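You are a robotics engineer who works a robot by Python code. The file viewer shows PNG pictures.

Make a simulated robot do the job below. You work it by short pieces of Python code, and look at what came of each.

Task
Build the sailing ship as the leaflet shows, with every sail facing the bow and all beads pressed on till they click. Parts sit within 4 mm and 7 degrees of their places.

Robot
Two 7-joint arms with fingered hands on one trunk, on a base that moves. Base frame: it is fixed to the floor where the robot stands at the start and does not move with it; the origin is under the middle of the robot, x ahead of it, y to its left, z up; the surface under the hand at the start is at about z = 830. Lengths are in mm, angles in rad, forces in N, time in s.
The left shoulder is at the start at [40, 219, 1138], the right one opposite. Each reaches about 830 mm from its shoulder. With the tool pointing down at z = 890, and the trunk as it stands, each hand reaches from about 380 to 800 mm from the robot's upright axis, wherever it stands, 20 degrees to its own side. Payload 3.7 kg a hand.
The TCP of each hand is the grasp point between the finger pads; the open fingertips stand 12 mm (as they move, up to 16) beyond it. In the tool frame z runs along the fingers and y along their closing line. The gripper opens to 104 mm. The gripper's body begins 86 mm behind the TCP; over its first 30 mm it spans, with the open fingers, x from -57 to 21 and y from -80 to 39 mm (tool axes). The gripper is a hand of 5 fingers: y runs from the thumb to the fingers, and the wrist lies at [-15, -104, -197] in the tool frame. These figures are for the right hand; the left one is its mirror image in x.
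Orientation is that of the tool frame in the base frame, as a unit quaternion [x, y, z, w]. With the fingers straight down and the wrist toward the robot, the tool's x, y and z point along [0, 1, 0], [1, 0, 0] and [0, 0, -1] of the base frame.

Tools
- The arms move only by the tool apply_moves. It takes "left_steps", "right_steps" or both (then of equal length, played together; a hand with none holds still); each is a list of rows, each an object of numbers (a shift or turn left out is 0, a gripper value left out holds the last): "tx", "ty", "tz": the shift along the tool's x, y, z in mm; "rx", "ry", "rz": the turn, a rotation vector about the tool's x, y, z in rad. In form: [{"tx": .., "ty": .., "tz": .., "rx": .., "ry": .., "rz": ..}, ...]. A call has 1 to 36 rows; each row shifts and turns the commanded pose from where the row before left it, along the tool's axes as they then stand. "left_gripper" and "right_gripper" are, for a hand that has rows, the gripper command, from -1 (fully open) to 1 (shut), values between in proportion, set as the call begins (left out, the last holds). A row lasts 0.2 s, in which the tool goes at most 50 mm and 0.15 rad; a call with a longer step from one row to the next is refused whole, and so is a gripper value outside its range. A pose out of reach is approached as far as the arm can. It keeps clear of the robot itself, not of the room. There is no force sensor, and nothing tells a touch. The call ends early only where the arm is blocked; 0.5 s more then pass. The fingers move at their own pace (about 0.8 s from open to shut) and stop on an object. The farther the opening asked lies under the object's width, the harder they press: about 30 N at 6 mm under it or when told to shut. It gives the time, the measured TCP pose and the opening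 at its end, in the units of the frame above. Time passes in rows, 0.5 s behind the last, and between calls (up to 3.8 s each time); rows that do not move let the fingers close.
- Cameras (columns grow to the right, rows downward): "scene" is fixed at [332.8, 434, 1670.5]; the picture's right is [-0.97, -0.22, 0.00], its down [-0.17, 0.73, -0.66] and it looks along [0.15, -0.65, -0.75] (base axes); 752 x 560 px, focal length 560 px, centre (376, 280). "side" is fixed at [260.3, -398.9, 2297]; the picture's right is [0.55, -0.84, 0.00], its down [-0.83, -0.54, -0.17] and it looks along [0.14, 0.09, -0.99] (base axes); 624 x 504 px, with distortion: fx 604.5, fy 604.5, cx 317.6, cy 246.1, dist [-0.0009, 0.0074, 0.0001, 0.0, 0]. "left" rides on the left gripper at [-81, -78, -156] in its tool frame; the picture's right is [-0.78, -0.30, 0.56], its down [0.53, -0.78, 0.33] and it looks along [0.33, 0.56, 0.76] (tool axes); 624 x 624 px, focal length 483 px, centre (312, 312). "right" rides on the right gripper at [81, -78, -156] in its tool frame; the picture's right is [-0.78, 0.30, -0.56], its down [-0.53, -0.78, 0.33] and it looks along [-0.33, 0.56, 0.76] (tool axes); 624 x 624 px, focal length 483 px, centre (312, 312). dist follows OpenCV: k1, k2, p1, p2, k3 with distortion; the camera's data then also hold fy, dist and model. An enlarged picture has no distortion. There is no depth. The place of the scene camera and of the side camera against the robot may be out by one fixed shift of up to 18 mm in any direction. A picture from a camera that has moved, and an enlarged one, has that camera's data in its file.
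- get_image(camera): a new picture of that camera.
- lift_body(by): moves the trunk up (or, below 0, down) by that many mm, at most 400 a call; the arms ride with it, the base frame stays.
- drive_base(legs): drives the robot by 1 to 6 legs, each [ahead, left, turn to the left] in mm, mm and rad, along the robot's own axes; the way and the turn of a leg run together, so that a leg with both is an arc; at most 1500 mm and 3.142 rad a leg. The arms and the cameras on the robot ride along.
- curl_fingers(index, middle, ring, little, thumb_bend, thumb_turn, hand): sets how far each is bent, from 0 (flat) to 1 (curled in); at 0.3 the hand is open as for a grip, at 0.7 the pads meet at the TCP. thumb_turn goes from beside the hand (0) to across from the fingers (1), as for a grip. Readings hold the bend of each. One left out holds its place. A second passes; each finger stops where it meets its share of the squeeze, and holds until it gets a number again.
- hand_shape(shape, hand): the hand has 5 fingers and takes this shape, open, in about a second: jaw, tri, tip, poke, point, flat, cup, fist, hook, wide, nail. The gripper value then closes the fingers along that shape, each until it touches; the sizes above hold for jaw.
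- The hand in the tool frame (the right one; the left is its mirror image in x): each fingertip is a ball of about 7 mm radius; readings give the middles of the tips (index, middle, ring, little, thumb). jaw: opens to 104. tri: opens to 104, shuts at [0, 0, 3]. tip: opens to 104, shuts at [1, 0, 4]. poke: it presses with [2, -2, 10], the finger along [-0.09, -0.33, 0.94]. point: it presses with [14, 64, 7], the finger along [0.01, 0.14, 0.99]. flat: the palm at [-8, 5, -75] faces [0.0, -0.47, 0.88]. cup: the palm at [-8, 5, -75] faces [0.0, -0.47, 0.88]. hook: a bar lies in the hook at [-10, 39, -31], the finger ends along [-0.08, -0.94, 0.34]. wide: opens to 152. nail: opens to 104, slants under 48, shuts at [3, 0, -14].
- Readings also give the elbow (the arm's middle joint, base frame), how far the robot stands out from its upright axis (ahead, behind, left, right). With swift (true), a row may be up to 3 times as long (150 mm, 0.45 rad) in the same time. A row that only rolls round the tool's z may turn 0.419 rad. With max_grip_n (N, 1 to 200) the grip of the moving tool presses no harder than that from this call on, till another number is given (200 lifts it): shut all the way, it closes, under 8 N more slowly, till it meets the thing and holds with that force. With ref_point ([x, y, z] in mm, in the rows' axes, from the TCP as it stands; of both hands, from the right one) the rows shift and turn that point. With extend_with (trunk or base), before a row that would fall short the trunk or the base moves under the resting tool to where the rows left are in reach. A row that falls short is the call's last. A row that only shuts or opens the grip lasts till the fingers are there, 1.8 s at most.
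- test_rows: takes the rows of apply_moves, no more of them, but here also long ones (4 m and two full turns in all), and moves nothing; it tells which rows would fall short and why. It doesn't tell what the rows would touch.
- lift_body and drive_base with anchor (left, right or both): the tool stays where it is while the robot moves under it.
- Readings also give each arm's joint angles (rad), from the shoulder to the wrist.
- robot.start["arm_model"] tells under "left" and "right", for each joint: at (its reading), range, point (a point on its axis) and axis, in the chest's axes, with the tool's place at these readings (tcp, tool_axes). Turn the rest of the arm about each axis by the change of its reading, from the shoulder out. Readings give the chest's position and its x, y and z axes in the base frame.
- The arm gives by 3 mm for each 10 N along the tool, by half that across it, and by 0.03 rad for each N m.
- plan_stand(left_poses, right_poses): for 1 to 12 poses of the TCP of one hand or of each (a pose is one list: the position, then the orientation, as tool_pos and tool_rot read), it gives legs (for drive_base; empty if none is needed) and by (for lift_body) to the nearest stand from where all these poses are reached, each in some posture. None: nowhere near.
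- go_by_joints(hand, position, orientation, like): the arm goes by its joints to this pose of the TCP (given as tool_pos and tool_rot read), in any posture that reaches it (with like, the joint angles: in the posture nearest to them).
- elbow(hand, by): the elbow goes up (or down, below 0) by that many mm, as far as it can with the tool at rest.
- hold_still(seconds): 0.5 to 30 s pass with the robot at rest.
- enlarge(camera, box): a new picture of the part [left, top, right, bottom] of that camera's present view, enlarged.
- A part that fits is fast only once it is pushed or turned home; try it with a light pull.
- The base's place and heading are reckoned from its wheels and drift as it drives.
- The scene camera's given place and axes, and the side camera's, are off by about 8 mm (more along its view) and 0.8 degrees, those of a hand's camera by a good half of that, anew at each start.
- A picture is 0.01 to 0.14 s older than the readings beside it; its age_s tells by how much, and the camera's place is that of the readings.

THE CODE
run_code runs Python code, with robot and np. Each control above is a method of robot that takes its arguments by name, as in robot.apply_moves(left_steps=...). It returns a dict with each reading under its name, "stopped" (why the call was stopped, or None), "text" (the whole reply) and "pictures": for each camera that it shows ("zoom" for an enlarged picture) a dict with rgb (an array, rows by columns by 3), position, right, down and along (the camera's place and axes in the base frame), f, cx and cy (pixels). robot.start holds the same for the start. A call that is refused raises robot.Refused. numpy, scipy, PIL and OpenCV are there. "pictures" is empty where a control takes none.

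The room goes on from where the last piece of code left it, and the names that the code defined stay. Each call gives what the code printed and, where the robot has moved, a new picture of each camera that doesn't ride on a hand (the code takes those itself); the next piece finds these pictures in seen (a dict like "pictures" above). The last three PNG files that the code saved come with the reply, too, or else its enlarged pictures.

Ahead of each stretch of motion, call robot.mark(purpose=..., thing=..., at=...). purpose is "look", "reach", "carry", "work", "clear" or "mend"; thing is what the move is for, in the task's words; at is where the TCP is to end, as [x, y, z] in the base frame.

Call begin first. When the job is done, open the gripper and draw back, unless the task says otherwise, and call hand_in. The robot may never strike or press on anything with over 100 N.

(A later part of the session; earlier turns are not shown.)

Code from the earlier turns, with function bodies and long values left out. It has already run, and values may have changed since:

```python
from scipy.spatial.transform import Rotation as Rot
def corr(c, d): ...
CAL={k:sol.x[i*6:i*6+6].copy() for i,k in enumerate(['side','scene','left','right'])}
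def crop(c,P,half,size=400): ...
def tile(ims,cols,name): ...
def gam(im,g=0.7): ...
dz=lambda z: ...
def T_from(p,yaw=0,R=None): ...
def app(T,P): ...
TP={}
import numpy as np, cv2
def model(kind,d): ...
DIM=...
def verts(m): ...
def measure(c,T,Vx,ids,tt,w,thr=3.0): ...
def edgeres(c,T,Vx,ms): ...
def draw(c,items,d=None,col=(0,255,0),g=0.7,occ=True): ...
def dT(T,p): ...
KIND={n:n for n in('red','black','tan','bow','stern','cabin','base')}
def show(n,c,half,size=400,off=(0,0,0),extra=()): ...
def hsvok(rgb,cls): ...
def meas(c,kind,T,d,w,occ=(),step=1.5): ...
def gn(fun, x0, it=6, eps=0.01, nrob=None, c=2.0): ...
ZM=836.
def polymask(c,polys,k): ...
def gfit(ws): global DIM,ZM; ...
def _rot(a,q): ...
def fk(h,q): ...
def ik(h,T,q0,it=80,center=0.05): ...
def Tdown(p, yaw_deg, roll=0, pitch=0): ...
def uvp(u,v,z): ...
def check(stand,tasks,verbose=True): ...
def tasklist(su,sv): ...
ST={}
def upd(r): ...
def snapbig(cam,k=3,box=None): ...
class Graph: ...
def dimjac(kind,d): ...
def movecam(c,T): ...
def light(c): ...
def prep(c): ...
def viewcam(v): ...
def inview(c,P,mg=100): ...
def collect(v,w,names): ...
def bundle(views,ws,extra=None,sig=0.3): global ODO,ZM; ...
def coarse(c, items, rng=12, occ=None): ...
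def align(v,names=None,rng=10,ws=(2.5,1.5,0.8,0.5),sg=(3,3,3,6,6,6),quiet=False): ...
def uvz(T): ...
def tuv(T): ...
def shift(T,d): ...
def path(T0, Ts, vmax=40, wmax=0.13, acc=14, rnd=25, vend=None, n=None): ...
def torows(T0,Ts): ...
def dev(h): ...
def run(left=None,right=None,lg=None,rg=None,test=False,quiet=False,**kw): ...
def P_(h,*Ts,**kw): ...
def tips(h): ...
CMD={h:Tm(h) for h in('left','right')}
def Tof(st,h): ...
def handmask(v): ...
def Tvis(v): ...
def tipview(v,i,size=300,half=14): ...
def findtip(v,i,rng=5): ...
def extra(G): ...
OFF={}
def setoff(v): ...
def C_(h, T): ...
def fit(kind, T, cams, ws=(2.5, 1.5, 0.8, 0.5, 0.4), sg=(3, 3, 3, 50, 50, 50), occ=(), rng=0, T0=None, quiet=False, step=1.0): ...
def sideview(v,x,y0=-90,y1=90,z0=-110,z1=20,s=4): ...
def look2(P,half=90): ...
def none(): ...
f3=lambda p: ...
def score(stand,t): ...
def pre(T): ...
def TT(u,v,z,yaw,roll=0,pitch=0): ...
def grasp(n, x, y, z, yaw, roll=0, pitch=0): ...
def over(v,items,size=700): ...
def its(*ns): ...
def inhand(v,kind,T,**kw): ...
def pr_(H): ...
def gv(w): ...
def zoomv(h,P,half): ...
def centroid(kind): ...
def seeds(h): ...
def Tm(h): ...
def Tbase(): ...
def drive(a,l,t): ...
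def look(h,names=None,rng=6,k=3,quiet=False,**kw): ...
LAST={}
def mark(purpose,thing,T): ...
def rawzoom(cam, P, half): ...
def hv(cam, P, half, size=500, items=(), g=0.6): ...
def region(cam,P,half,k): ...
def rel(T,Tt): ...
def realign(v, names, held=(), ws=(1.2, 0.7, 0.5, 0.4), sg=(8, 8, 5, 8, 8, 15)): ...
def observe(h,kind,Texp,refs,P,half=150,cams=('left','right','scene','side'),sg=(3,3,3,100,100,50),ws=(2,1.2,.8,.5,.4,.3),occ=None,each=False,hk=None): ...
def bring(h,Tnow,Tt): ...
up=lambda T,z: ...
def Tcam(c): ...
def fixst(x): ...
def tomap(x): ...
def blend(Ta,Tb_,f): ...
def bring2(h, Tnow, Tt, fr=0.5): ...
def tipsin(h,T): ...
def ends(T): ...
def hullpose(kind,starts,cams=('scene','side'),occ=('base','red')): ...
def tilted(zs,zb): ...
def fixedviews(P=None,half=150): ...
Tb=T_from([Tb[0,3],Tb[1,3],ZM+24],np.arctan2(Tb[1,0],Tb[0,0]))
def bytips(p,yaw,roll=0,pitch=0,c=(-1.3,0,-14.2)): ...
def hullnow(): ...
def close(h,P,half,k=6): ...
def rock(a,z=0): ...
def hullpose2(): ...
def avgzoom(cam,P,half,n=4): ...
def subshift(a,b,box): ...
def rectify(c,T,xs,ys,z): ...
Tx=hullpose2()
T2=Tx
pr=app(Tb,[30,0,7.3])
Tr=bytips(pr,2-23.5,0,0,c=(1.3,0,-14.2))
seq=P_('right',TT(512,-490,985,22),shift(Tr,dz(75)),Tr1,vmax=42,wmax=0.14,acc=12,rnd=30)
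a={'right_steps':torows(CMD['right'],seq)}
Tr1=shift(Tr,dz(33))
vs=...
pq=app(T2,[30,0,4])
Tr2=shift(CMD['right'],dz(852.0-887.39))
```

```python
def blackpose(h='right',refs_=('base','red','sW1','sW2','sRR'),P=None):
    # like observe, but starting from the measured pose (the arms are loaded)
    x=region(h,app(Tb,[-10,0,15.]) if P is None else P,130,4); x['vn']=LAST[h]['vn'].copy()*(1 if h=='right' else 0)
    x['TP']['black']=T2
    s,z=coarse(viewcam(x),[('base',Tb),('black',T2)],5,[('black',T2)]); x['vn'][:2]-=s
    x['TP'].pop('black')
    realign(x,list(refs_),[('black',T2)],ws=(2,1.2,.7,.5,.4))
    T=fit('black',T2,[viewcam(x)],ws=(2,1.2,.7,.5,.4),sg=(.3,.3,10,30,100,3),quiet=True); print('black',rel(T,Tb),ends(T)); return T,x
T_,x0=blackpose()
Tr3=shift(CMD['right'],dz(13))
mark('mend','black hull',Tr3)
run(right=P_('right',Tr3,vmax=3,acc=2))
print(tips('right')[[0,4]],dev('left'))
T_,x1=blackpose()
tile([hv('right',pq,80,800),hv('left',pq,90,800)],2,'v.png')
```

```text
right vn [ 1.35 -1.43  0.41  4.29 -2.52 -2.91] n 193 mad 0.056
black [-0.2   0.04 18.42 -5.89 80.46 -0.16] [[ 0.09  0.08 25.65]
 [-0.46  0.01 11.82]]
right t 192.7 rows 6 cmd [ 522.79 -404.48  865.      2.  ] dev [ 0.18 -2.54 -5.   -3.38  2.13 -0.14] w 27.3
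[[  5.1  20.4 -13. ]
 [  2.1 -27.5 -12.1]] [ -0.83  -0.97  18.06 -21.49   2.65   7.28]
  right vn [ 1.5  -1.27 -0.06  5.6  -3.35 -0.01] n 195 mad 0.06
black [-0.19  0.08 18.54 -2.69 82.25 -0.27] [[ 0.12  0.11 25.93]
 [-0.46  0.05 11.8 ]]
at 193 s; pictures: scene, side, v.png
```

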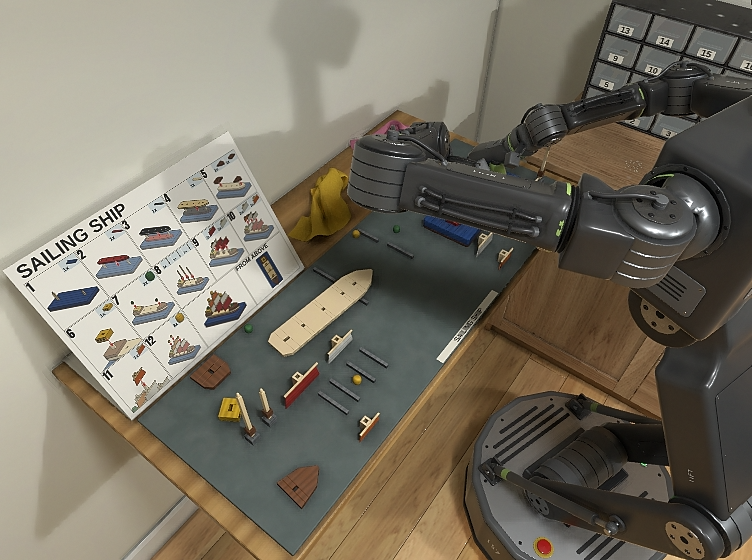

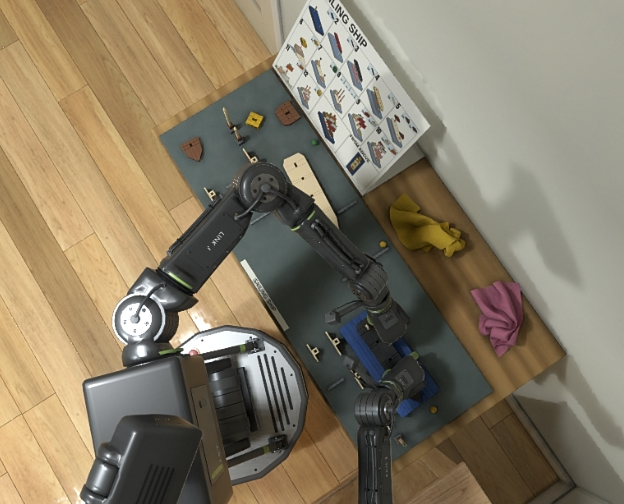

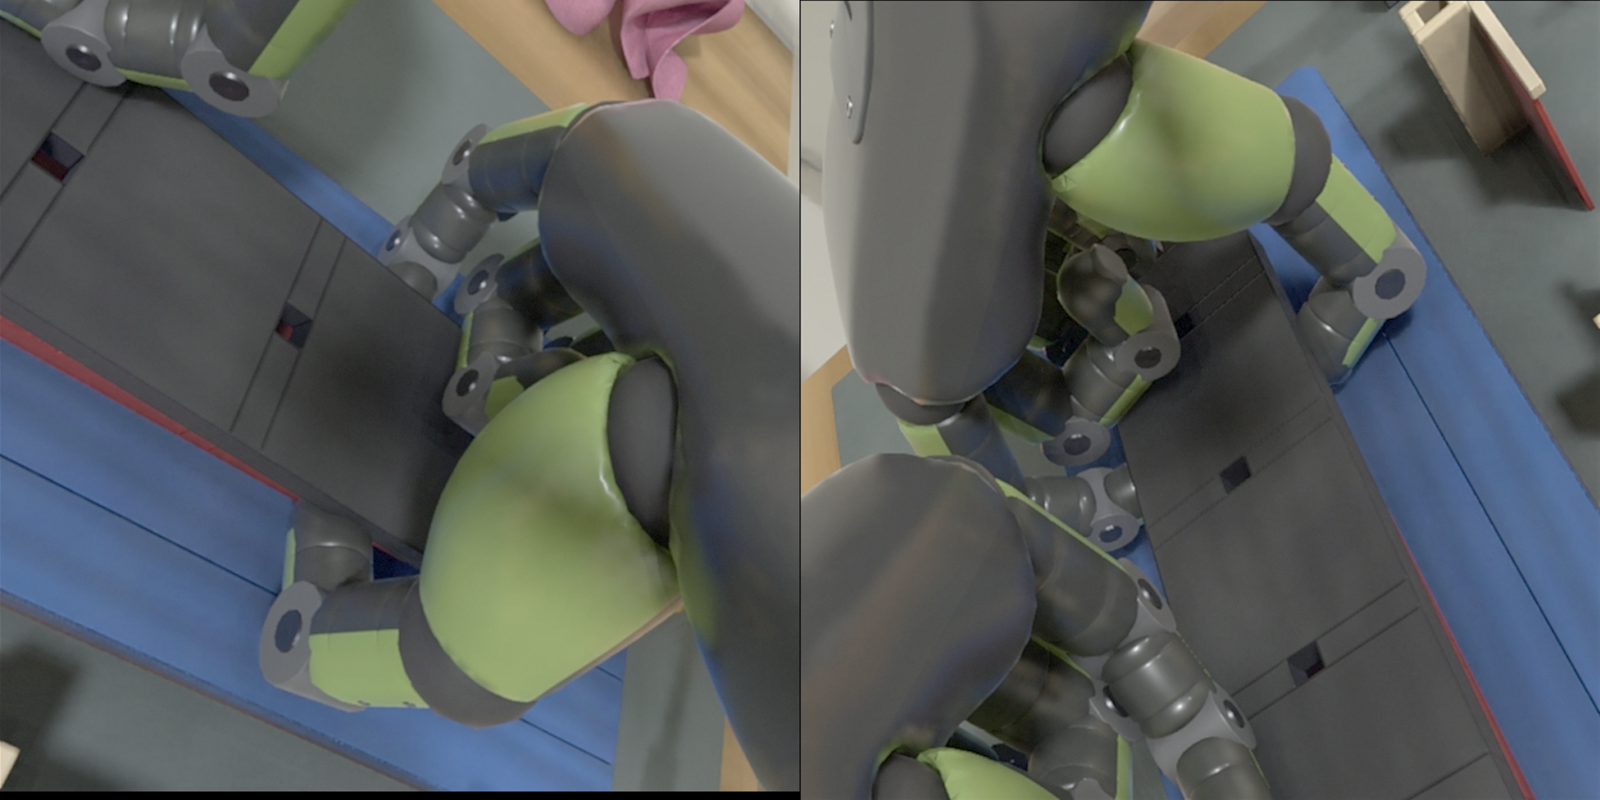

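```python
x=region('right',app(Tb,[-20,-15,8.]),110,6); x['vn']=x1['vn'].copy(); x['TP'].pop('black',None)
realign(x,['base','sW1','sW2'],[('black',T2),('red',TP['red'])],ws=(1.2,.7,.5,.4))
c=viewcam(x)
Tred=fit('red',TP['red'],[c],ws=(1.5,1,.6,.4),occ=[('black',T2)],sg=(1,.3,3,20,20,2)); print(rel(Tred,Tb))
print(app(np.linalg.inv(Tb)@Tvis(x),tips('right')))
ims=[hv('right',app(Tb,[15,-22,8.]),30,800,g=.45),hv('right',app(Tb,[-75,-18,10.]),40,800,g=.45),hv('left',app(Tb,[-95,-10,15.]),45,800,g=.45),hv('side',app(Tb,[0,0,15.]),140,800,g=.5)]
tile(ims,2,'v.png')
```

```text
right vn [ 1.43 -1.26  0.02  5.36 -3.31 -0.39] n 148 mad 0.033
fit red d [ -0.01  -0.12  -0.98 -48.3   -8.54   0.41] sd [ 1.    0.29  0.9  10.59  5.7   1.93] n [68] mad [0.023]
[ -0.01  -0.12  -0.98 -48.3   -8.54   0.41]
[[ 26.01  22.49  12.22]
 [ 40.     1.7   53.75]
 [ 56.72  -2.78  65.67]
 [ 67.81  -2.61  68.88]
 [ 29.31 -25.4   11.36]]
at 193 s; pictures: v.png
```

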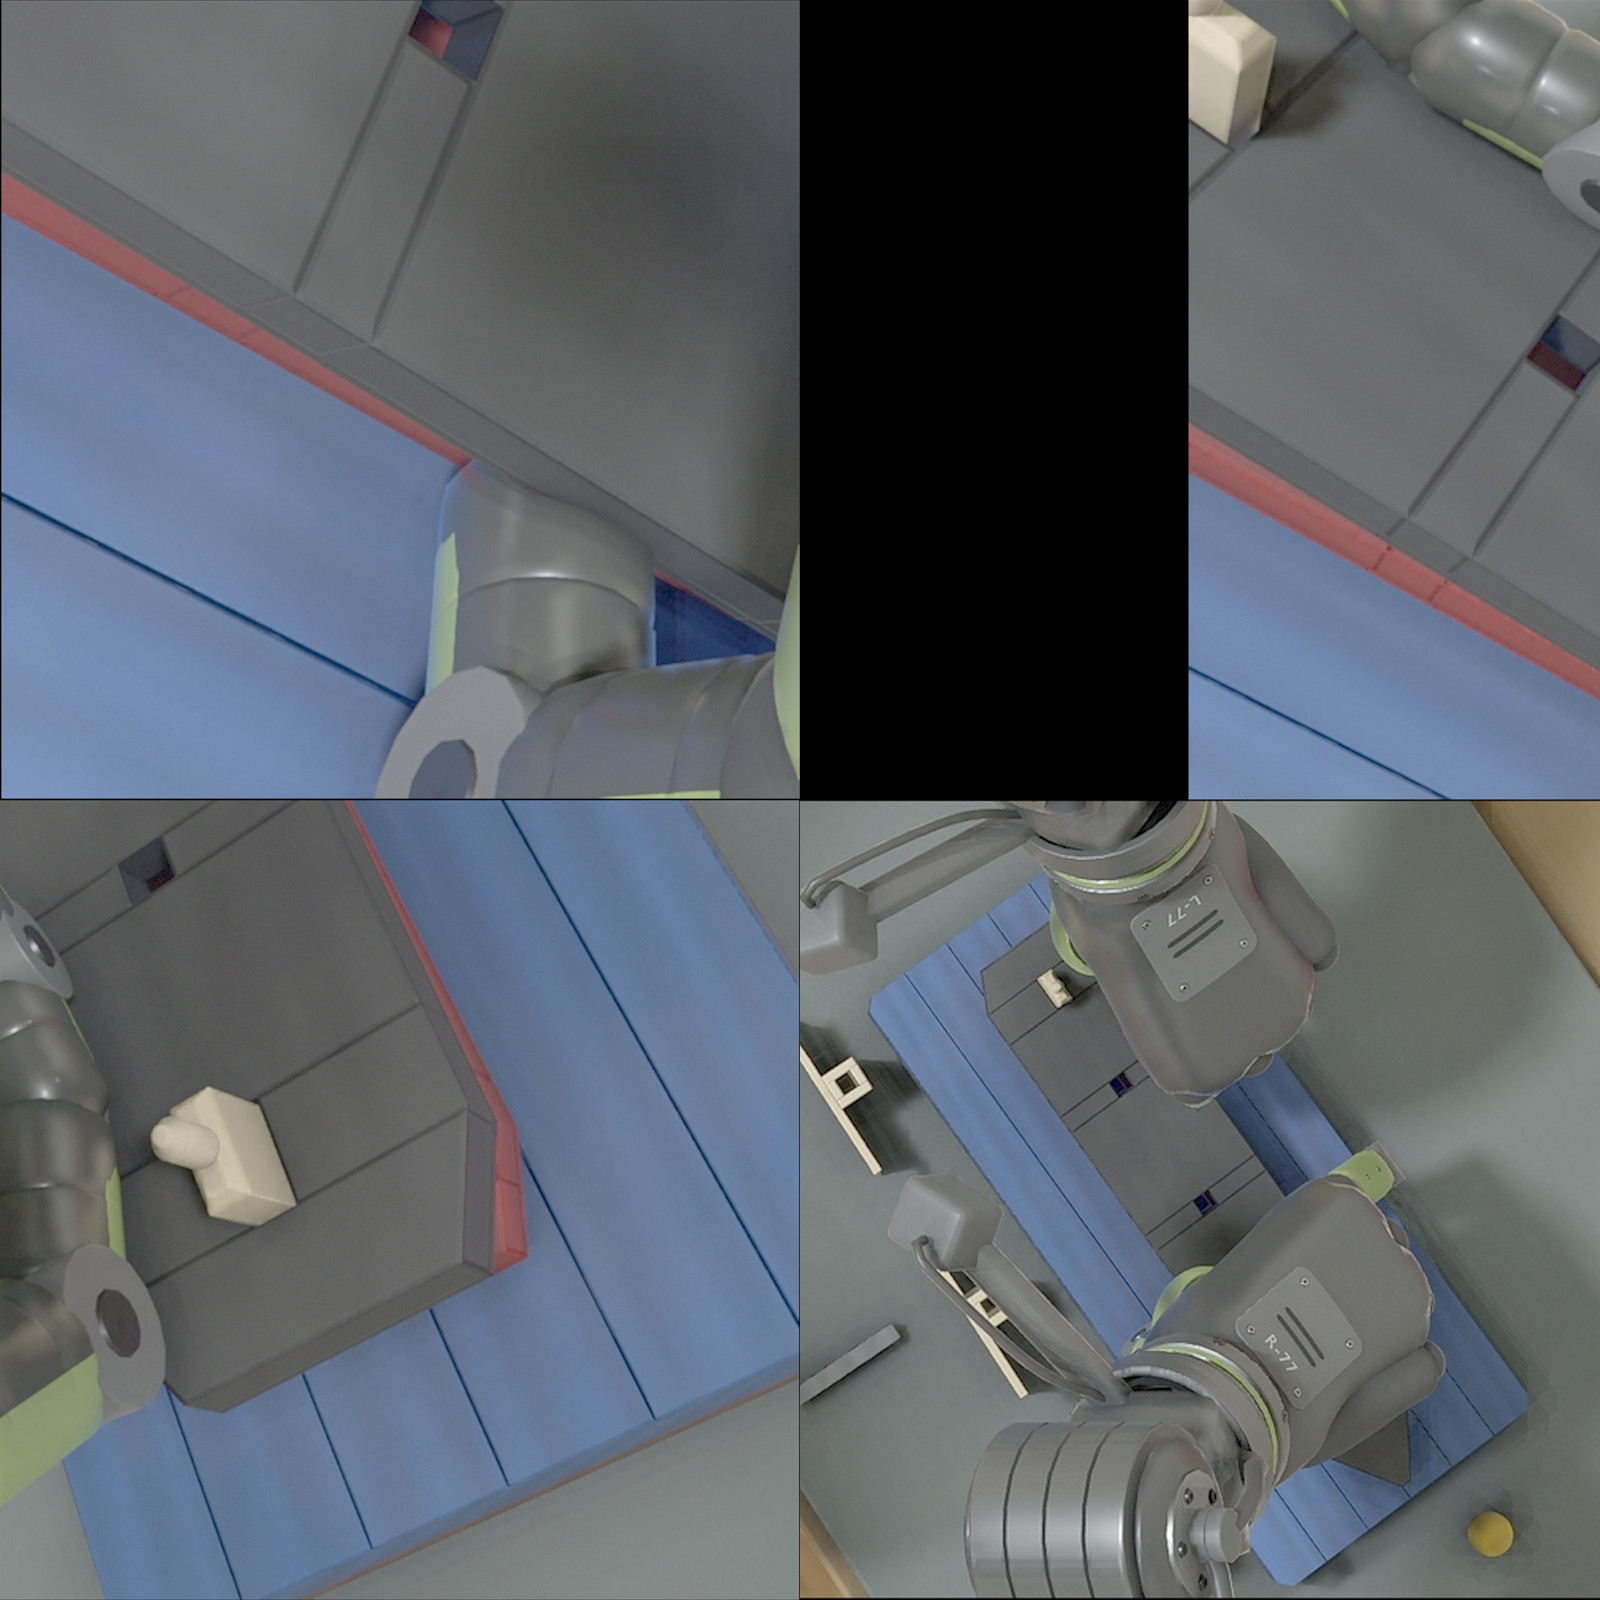

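```python
va=vs[0]; vb=region('left',app(Tb,[-40,0,15.]),150,3)
print(va['rgb'].shape,vb['rgb'].shape,va['cx'],va['cy'],vb['cx'],vb['cy'],va['f'],vb['f'])
def full(v):
    k=v['f']/483.3; Mx=np.array([[1,0,312*k-v['cx']],[0,1,312*k-v['cy']]]); return cv2.warpAffine(v['rgb'],Mx,(int(624*k),int(624*k)))
a=full(va); vb5=region('left',app(T2,[10,0,8.]),110,5); b=full(vb5)
ys_,xs_=np.where(a.sum(2)>0); box=(xs_.min(),ys_.min(),xs_.max(),ys_.max()); print(box,a.shape,b.shape)
cr=lambda im:im[box[1]:box[3],box[0]:box[2]]
sv=lambda im:cv2.resize(gam(im,.5),None,fx=.5,fy=.5,interpolation=cv2.INTER_AREA)
d=np.clip(128+3*(cr(b).astype(float)-cr(a)),0,255).astype(np.uint8)
tile([sv(cr(a)),cv2.resize(d,None,fx=.5,fy=.5,interpolation=cv2.INTER_AREA)],2,'v.png')
```

```text
(2250, 2295, 3) (1872, 1872, 3) 1285.0 1560.0 936.0 936.0 2416.5 1449.9
(np.int64(278), np.int64(3), np.int64(2569), np.int64(2249)) (3120, 3120, 3) (3120, 3120, 3)
at 193 s; pictures: none, as the robot has not moved
```

View /workdir/runs/start0/v.png

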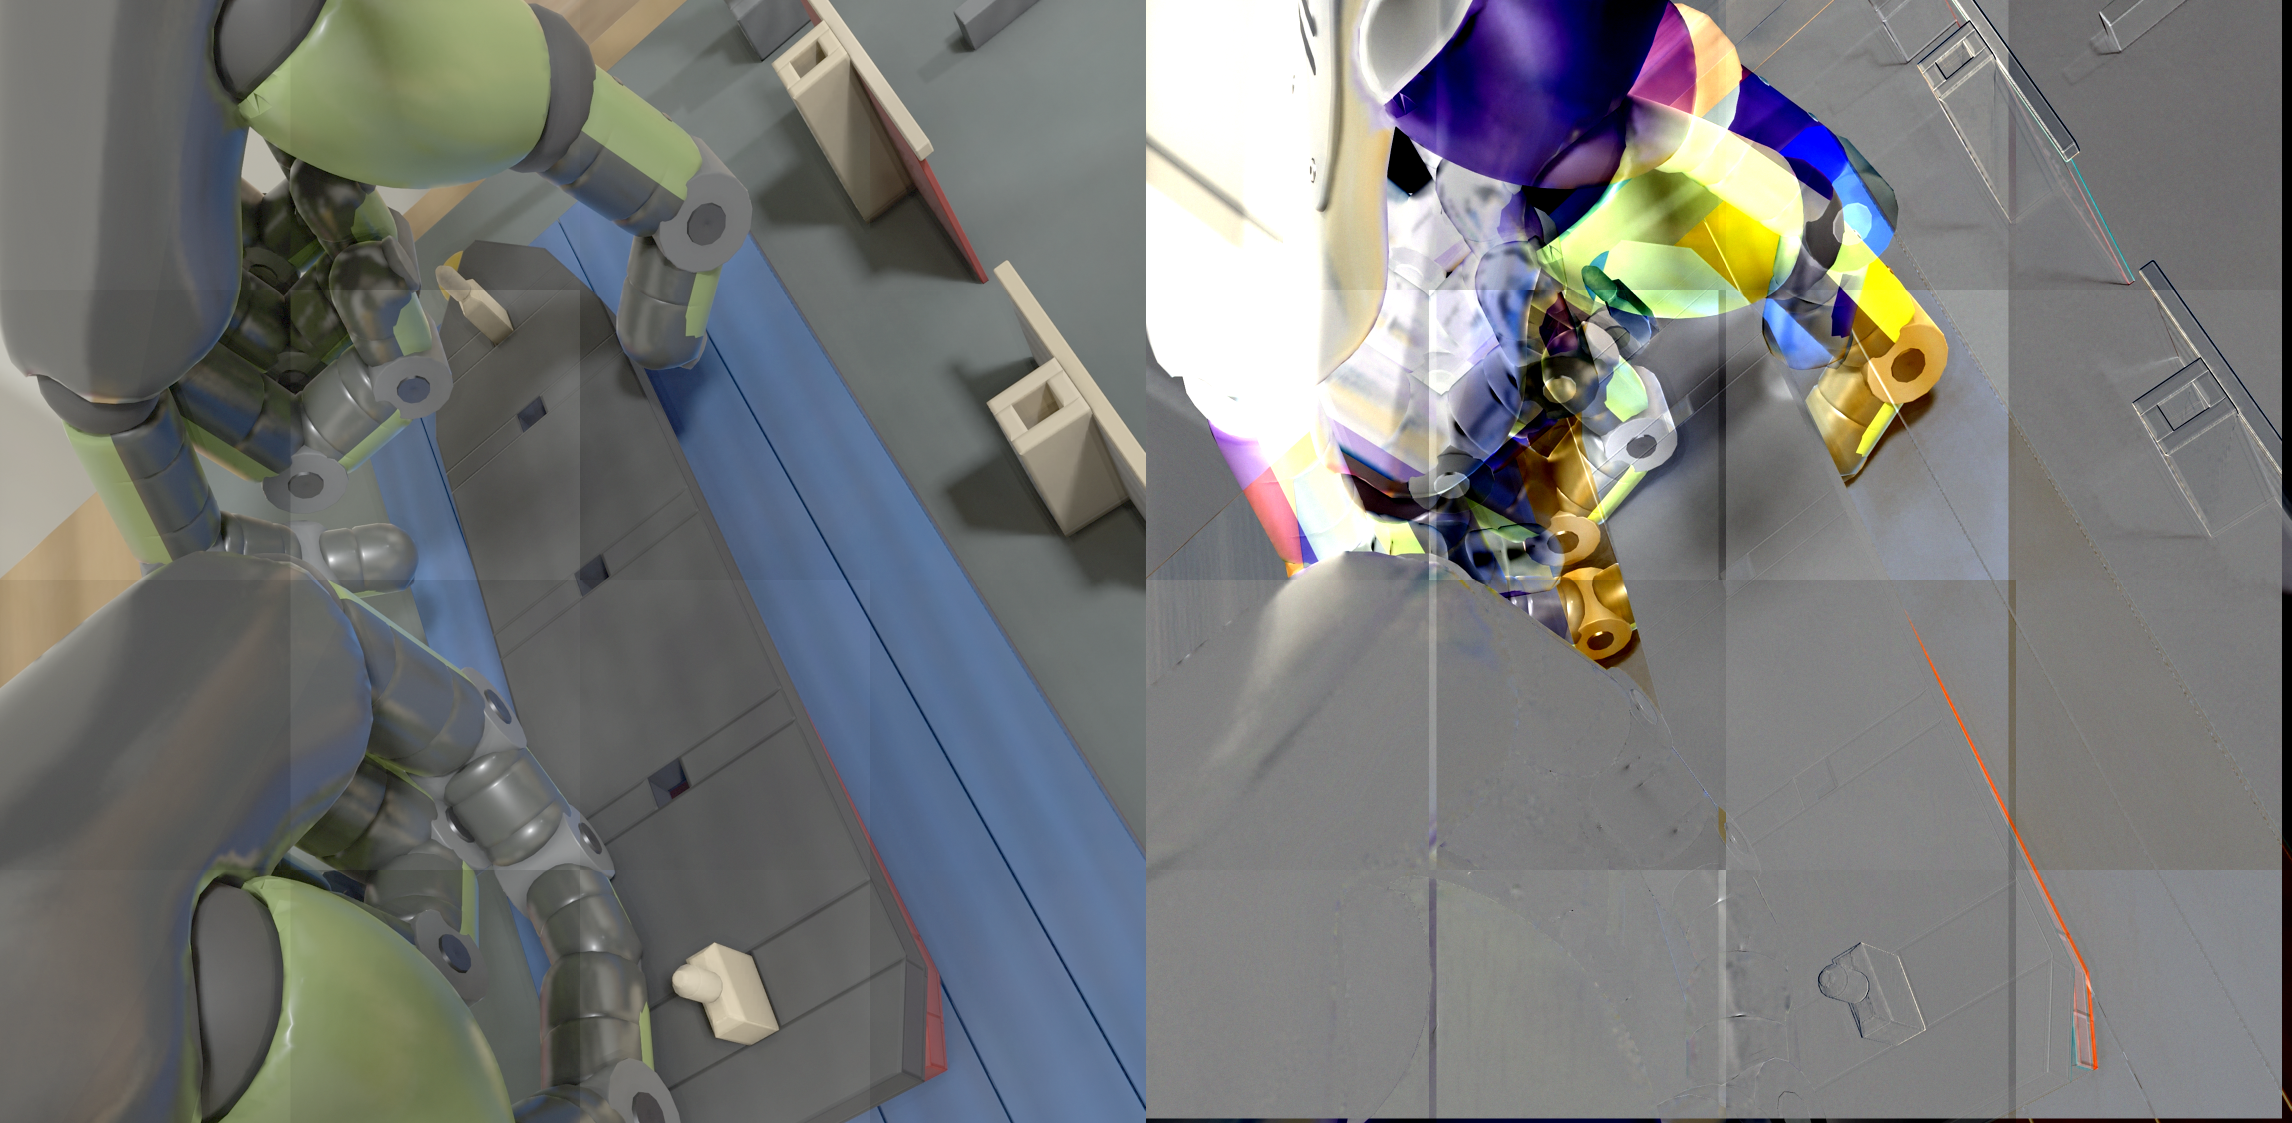

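```python
pv=app(Tb,[28,-1.5,12.])
def rotabout(T,p,axis,a):
    R=Rot.from_rotvec(np.array(axis)*a).as_matrix(); return T_from(p+R@(T[:3,3]-p),R=R@T[:3,:3])
Tl2=shift(CMD['left'],dz(-9.5)); Tr4=shift(rotabout(CMD['right'],pv,Tb[:3,0],-0.16),dz(0.5))
mark('mend','black hull',Tl2)
run(left=P_('left',Tl2,vmax=2,acc=1.5,n=7),right=P_('right',Tr4,vmax=8,wmax=0.03,acc=6,n=7))
print(tips('left')[[0,4]],tips('right')[[0,4]])
vb6=region('left',app(T2,[10,0,8.]),110,5); a=b; b=full(vb6)
d=np.clip(128+3*(cr(b).astype(float)-cr(a)),0,255).astype(np.uint8)
f_=lambda im:cv2.resize(im,None,fx=.4,fy=.4,interpolation=cv2.INTER_AREA)
tile([f_(gam(cr(b),.5)),f_(d)],2,'w.png')
```

```text
left t 194.2 rows 7 cmd [ 540.93 -298.72  858.34  -88.  ] dev [  1.95  -0.09  26.86 -30.77  -1.66  11.05] w 0.2
right t 194.2 rows 7 cmd [ 521.45 -404.52  865.37    2.  ] dev [  2.22  -1.1   -2.87  -9.38 -41.53   2.99] w 26.3
[[ -4.2   1.1 -16. ]
 [ -3.5  -6.9 -17.2]] [[  5.1  20.4 -13. ]
 [  3.1 -27.6 -11.4]]
at 194 s; pictures: scene, side, w.png
```

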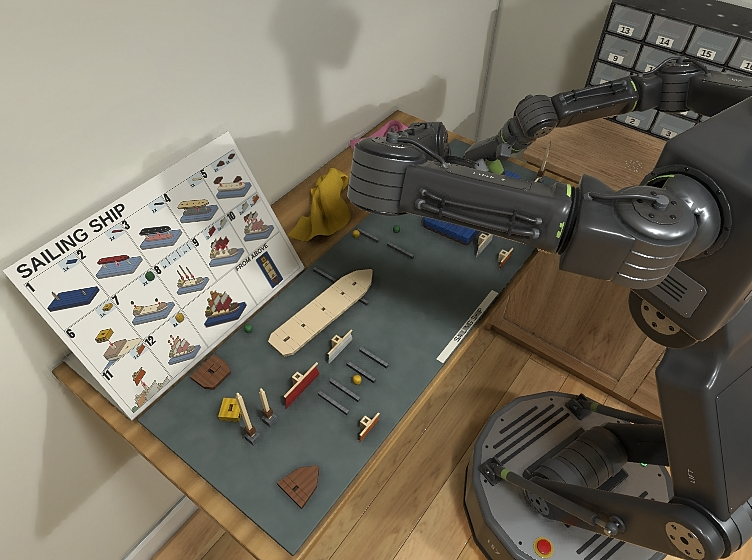

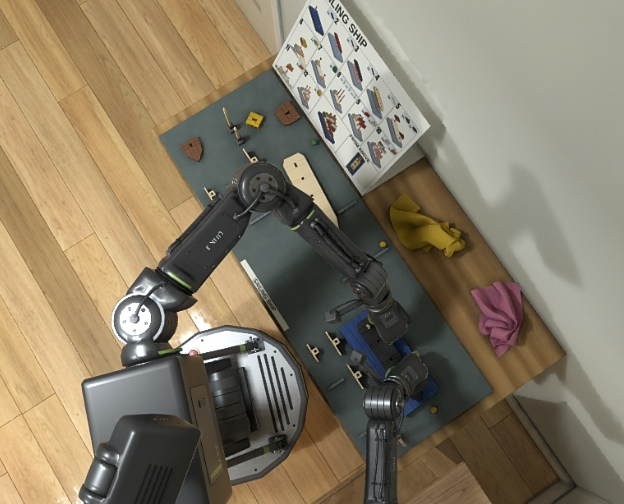

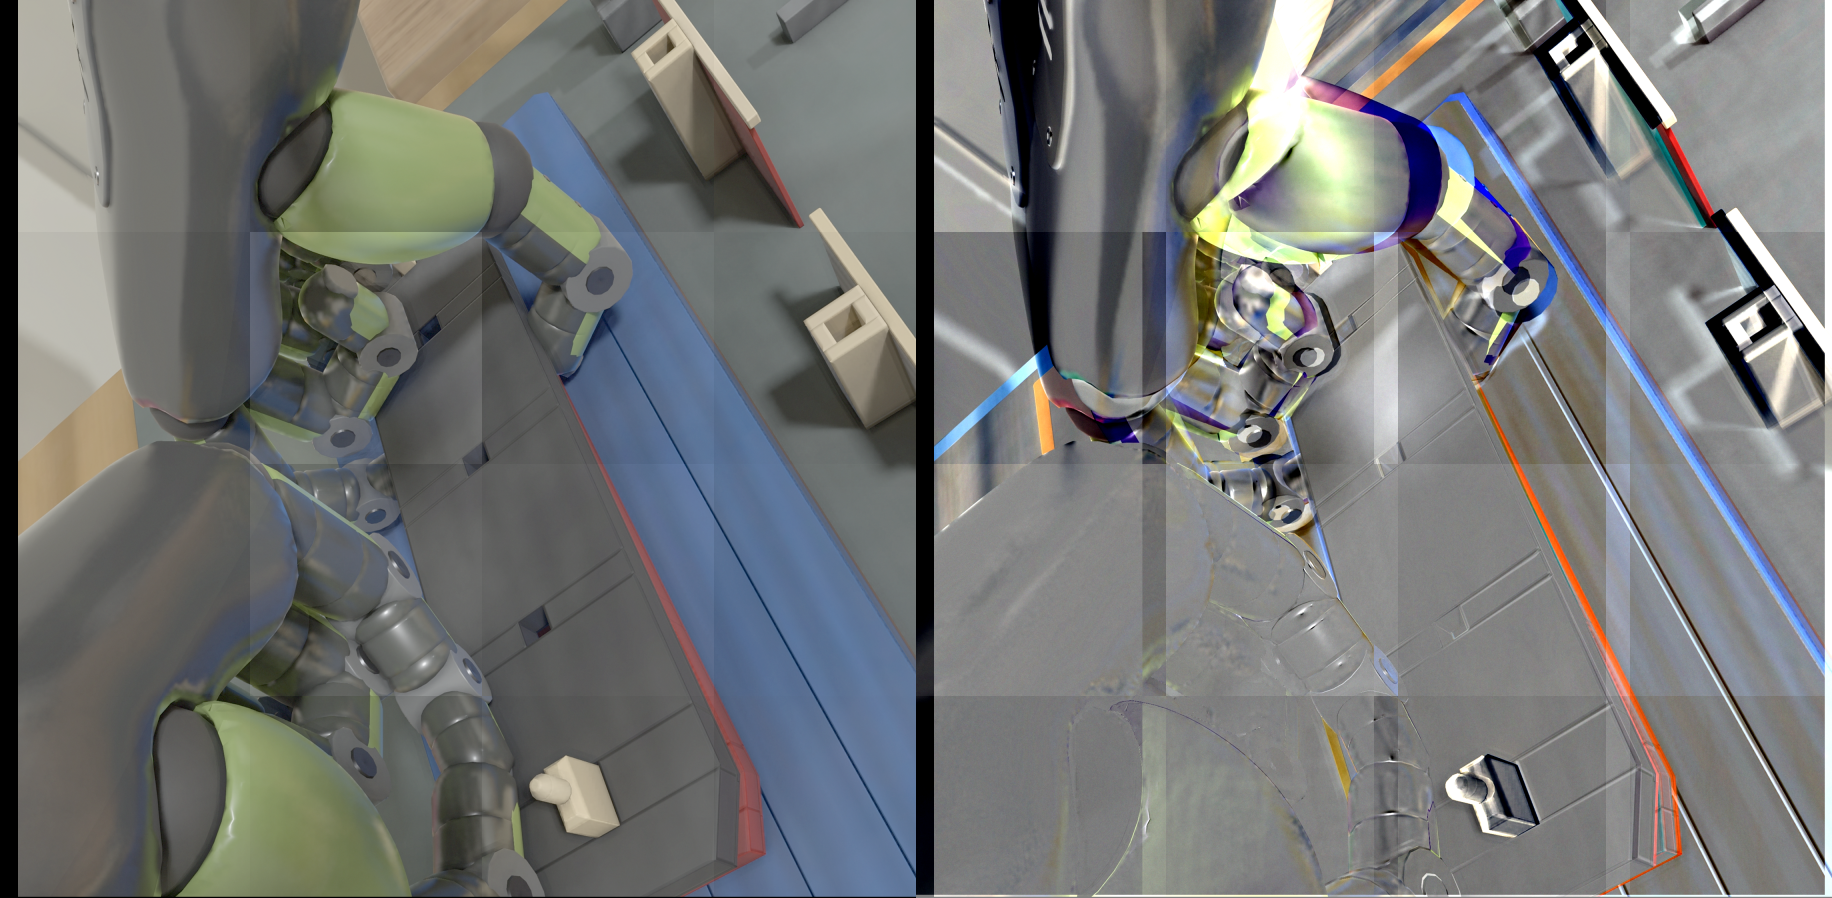

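```python
def freeview(h,P,half,k,names,held=(),rng=6,vn0=None):
    x=region(h,P,half,k); x['vn']=np.zeros(6) if vn0 is None else vn0.copy()
    for n in('black',): x['TP'].pop(n,None)
    s,z=coarse(viewcam(x),[(KIND[n],TP[n]) for n in names if inview(viewcam(x),TP[n][:3,3],30)],rng,held); x['vn'][:2]-=s
    realign(x,names,held,ws=(2.5,1.5,1,.6,.4),sg=(3,3,3,6,6,6)); return x
xl=freeview('left',app(Tb,[0,-20,10.]),190,4,['sW1','sW2','sRR','sO2'])
xr=freeview('right',app(Tb,[0,0,10.]),190,4,['sW1','sW2','sRR','base'],[('black',T2)],vn0=x1['vn'])
cl=viewcam(xl)
Tb_n=fit('base',Tb,[cl],ws=(3,2,1.2,.7,.5,.4),occ=[('black',T2)],sg=(3,3,3,30,30,30)); print('base moved',rel(Tb_n,Tb))
Tk=fit('black',Tb_n@np.linalg.inv(Tb)@T2,[cl],ws=(2,1.2,.7,.5,.4),sg=(.3,.3,5,60,30,3),occ=[('base',Tb_n)]); print('black in base',rel(Tk,Tb_n))
Tk=fit('black',T2,[viewcam(xr)],ws=(2,1.2,.7,.5,.4),sg=(.3,.3,5,60,30,3),occ=[('base',Tb)]); print('black in base (right cam)',rel(Tk,Tb))
tile([over(xl,[('base',Tb_n),('black',Tb_n@np.linalg.inv(Tb)@T2)]+its('sW2','sRR'),1000),over(xr,[('base',Tb),('black',T2)]+its('sW2'),1000)],2,'w.png')
```

```text
left vn [-0.62  1.1   0.32 -3.4   2.1   0.03] n 456 mad 0.052
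  right vn [ 0.18 -0.51  1.29  0.09  1.29  3.28] n 103 mad 0.053
fit base d [  0.67   0.63   1.98 -24.39 -10.15  -5.45] sd [0.08 0.04 0.19 2.78 1.81 0.56] n [387] mad [0.034]
base moved [  0.67   0.63   1.98 -24.39 -10.15  -5.45]
fit black d [ -0.16   0.33   0.25 -21.96  11.34   0.84] sd [0.15 0.1  0.2  6.22 2.32 1.09] n [413] mad [0.027]
black in base [ -0.3    0.44  18.38 -23.93  95.14   0.09]
fit black d [  0.43   0.12   3.51  60.55 -56.38   0.84] sd [0.09 0.12 0.24 8.37 2.65 1.42] n [73] mad [0.11]
black in base (right cam) [ 0.55  0.24 21.57 58.45 27.33 -3.3 ]
at 194 s; pictures: w.png
```

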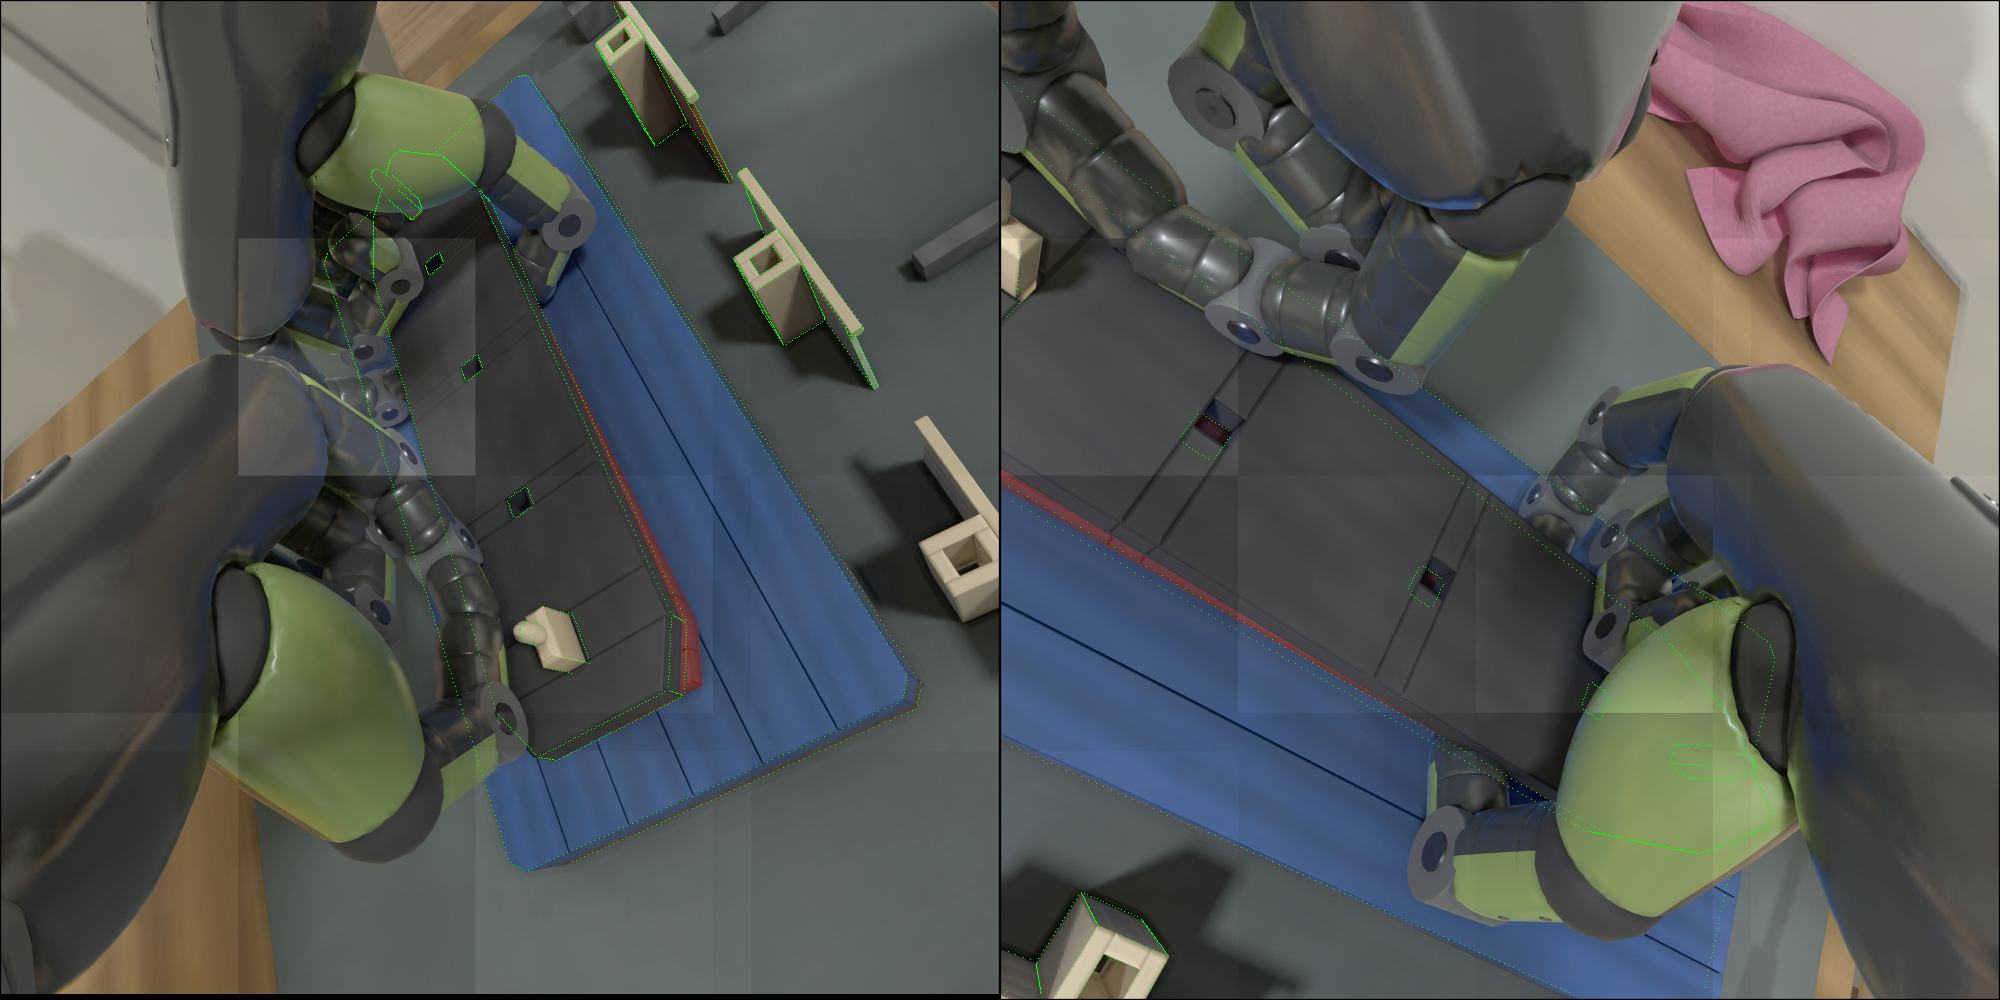

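```python
def joint(views,objs,static,ws=(2.5,1.5,1,.6,.4,.3),vsg=(1.5,1.5,1.5,4,4,4)):
    # objs: name -> [kind,T,sg,parent]; a part with a parent has its T given in the parent's frame
    def W(n,xs):
        k,T,sg,par=objs[n]; T=dT(T,xs[n]); return (W(par,xs)@T) if par else T
    xs={n:np.zeros(6) for n in objs}; Vs={k:verts(model(k,DIM)) for k in set([o[0] for o in objs.values()]+[KIND[n] for n in static])}
    for w in ws:
        G=Graph()
        for n in objs: G.var('o'+n,xs[n]); G.add(['o'+n],lambda x,sg=np.array(objs[n][2],float):x/sg)
        for i,v in enumerate(views):
            G.var(f'v{i}',v['vn']); sg=np.array(vsg,float) if v['cam'] in('left','right') else np.full(6,.5); m0=np.zeros(6) if v['cam'] in('left','right') else v['vn'].copy()
            G.add([f'v{i}'],lambda x,sg=sg,m0=m0:(x-m0)/sg); c=viewcam(prep(v)); base=corr(light(v),CAL[v['cam']])
            allp={n:(objs[n][0],W(n,xs)) for n in objs}; allp.update({n:(KIND[n],TP[n]) for n in static})
            for n,(k,T) in allp.items():
                if not inview(c,T[:3,3]): continue
                ms=meas(c,k,T,DIM,w,[allp[m] for m in allp if m!=n and np.linalg.norm(allp[m][1][:3,3]-T[:3,3])<140],1.0)
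                if len(ms[0])<10: continue
                sc=1/0.15/np.sqrt(max(len(ms[0])/40,1))*(1 if v['cam'] in('left','right') else .5); on=list(objs) if n in objs else []
                def f(vn,*a,n=n,k=k,ms=ms,sc=sc,on=on,base=base,T=T):
                    return edgeres(corr(base,vn),W(n,dict(zip(on,a))) if on else T,Vs[k],ms)*ms[3]*sc
                G.add([f'v{i}']+['o'+m for m in on],f,rob=max(.4*w,.15)*sc)
        G.solve(it=5)
        for n in objs: xs[n]=G.v['o'+n]
        for i,v in enumerate(views): v['vn']=G.v[f'v{i}']
    for n in objs: print(n,'d',xs[n],'sd',G.sd['o'+n])
    return {n:W(n,xs) for n in objs}
K0=np.linalg.inv(Tb)@T2
xr['vn']=x1['vn'].copy(); realign(xr,['sW1','sW2','sRR'],ws=(2.5,1.5,1,.6),sg=(1.5,1.5,1.5,4,4,4))
Tg=dT(Tb,np.array([.67,.63,2.4,-35,-6,-5.45]))
res=joint([xl,xr],dict(base=['base',Tg,(3,3,3,30,30,30),None],black=['black',K0,(.2,.3,3,60,20,2),'base']),['sW1','sW2','sRR'])
print(rel(res['base'],Tb),rel(res['black'],res['base']))
print('corners z',app(res['base'],[[-125,51,-24],[-125,-51,-24],[125,51,-24],[125,-51,-24]])[:,2]-ZM)
it_=[('base',res['base']),('black',res['black'])]
tile([over(xl,it_+its('sW2','sRR'),1000),over(xr,it_+its('sW2'),1000)],2,'w.png')
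```

```text
right vn [ 0.06 -0.59  1.19  1.33  0.42  0.17] n 35 mad 0.033
base d [ 0.02  0.   -0.47 21.94 -6.83 -0.37] sd [0.11 0.04 0.27 2.68 2.09 0.61]
black d [ -0.05   0.59   0.12 -43.54  12.25  -0.21] sd [0.12 0.09 0.22 5.06 2.64 0.97]
[  0.69   0.62   1.93 -13.08 -12.89  -5.64] [ -0.21   0.71  18.23 -45.55  96.06  -0.06]
corners z [-0.34  0.99  2.89  4.22]
at 194 s; pictures: w.png
```

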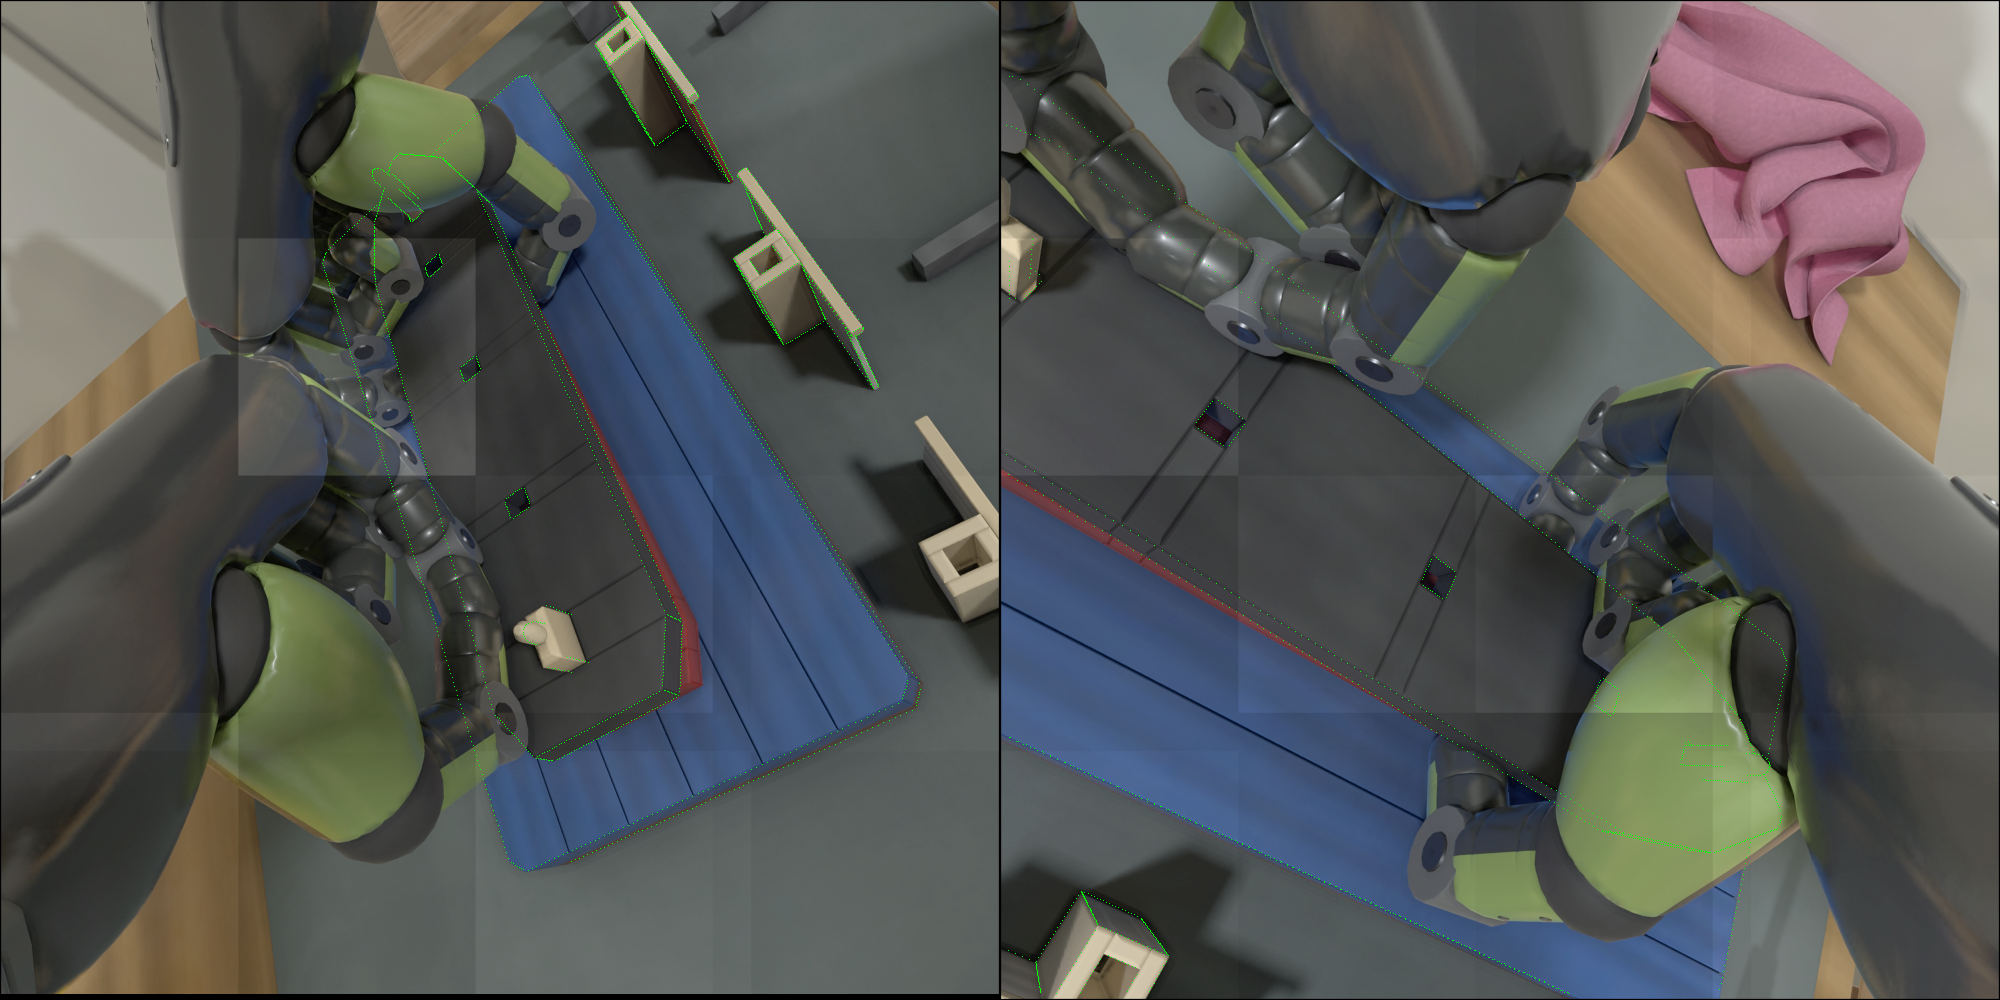

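```python
Tg=res['black']@np.linalg.inv(K0); print(rel(Tg,Tb))
res1=joint([xl,xr],dict(base=['base',Tg,(3,3,3,30,30,30),None],black=['black',K0,(.01,.01,.01,.1,.1,.1),'base']),['sW1','sW2','sRR'],ws=(1.5,1,.6,.4,.3))
print(rel(res1['base'],Tb)); print('corners z',app(res1['base'],[[-125,51,-24],[-125,-51,-24],[125,51,-24],[125,-51,-24]])[:,2]-ZM)
res2=joint([xl,xr],dict(base=['base',res1['base'],(3,3,3,30,30,30),None],black=['black',K0,(.2,.2,3,60,20,2),'base']),['sW1','sW2','sRR'],ws=(.6,.4,.3))
print(rel(res2['base'],Tb),rel(res2['black'],res2['base']))
it_=[('base',res1['base']),('black',res1['black'])]
cl=viewcam(xl)
def cropdraw(c,P,half,items,size=600):
    cc=crop(c,P,half,size); cc['mask']=None; return draw(cc,items,g=.5)
tile([cropdraw(cl,app(Tb,p),h,it_) for p,h in(([-90,0,42.],16),([-122,-52,-8.],22),([-105,-20,25.],22),([120,-52,-8.],30),([0,-55,-8.],25),([0,-10,25.],25))],3,'w.png')
```

```text
[  0.43   0.43   2.07 -56.45  -0.42  -2.59]
base d [ 0.18  0.15 -0.14  9.24 -0.97 -2.12] sd [0.09 0.04 0.21 1.97 1.5  0.57]
black d [-0.  0.  0. -0. -0.  0.] sd [0.01 0.01 0.01 0.1  0.1  0.1 ]
[  0.61   0.57   1.92 -47.21  -1.47  -4.68]
corners z [-0.65  4.16 -0.26  4.55]
base d [ 0.14 -0.02 -0.1   2.48 -0.22 -0.38] sd [0.1  0.04 0.24 2.24 1.69 0.59]
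black d [-0.26  0.13  0.1  -3.96  0.71  1.16] sd [0.09 0.08 0.17 4.6  2.14 0.94]
[  0.75   0.55   1.82 -44.72  -1.7   -5.05] [-0.42  0.24 18.23 -5.94 84.51 -0.34]
at 194 s; pictures: w.png
```

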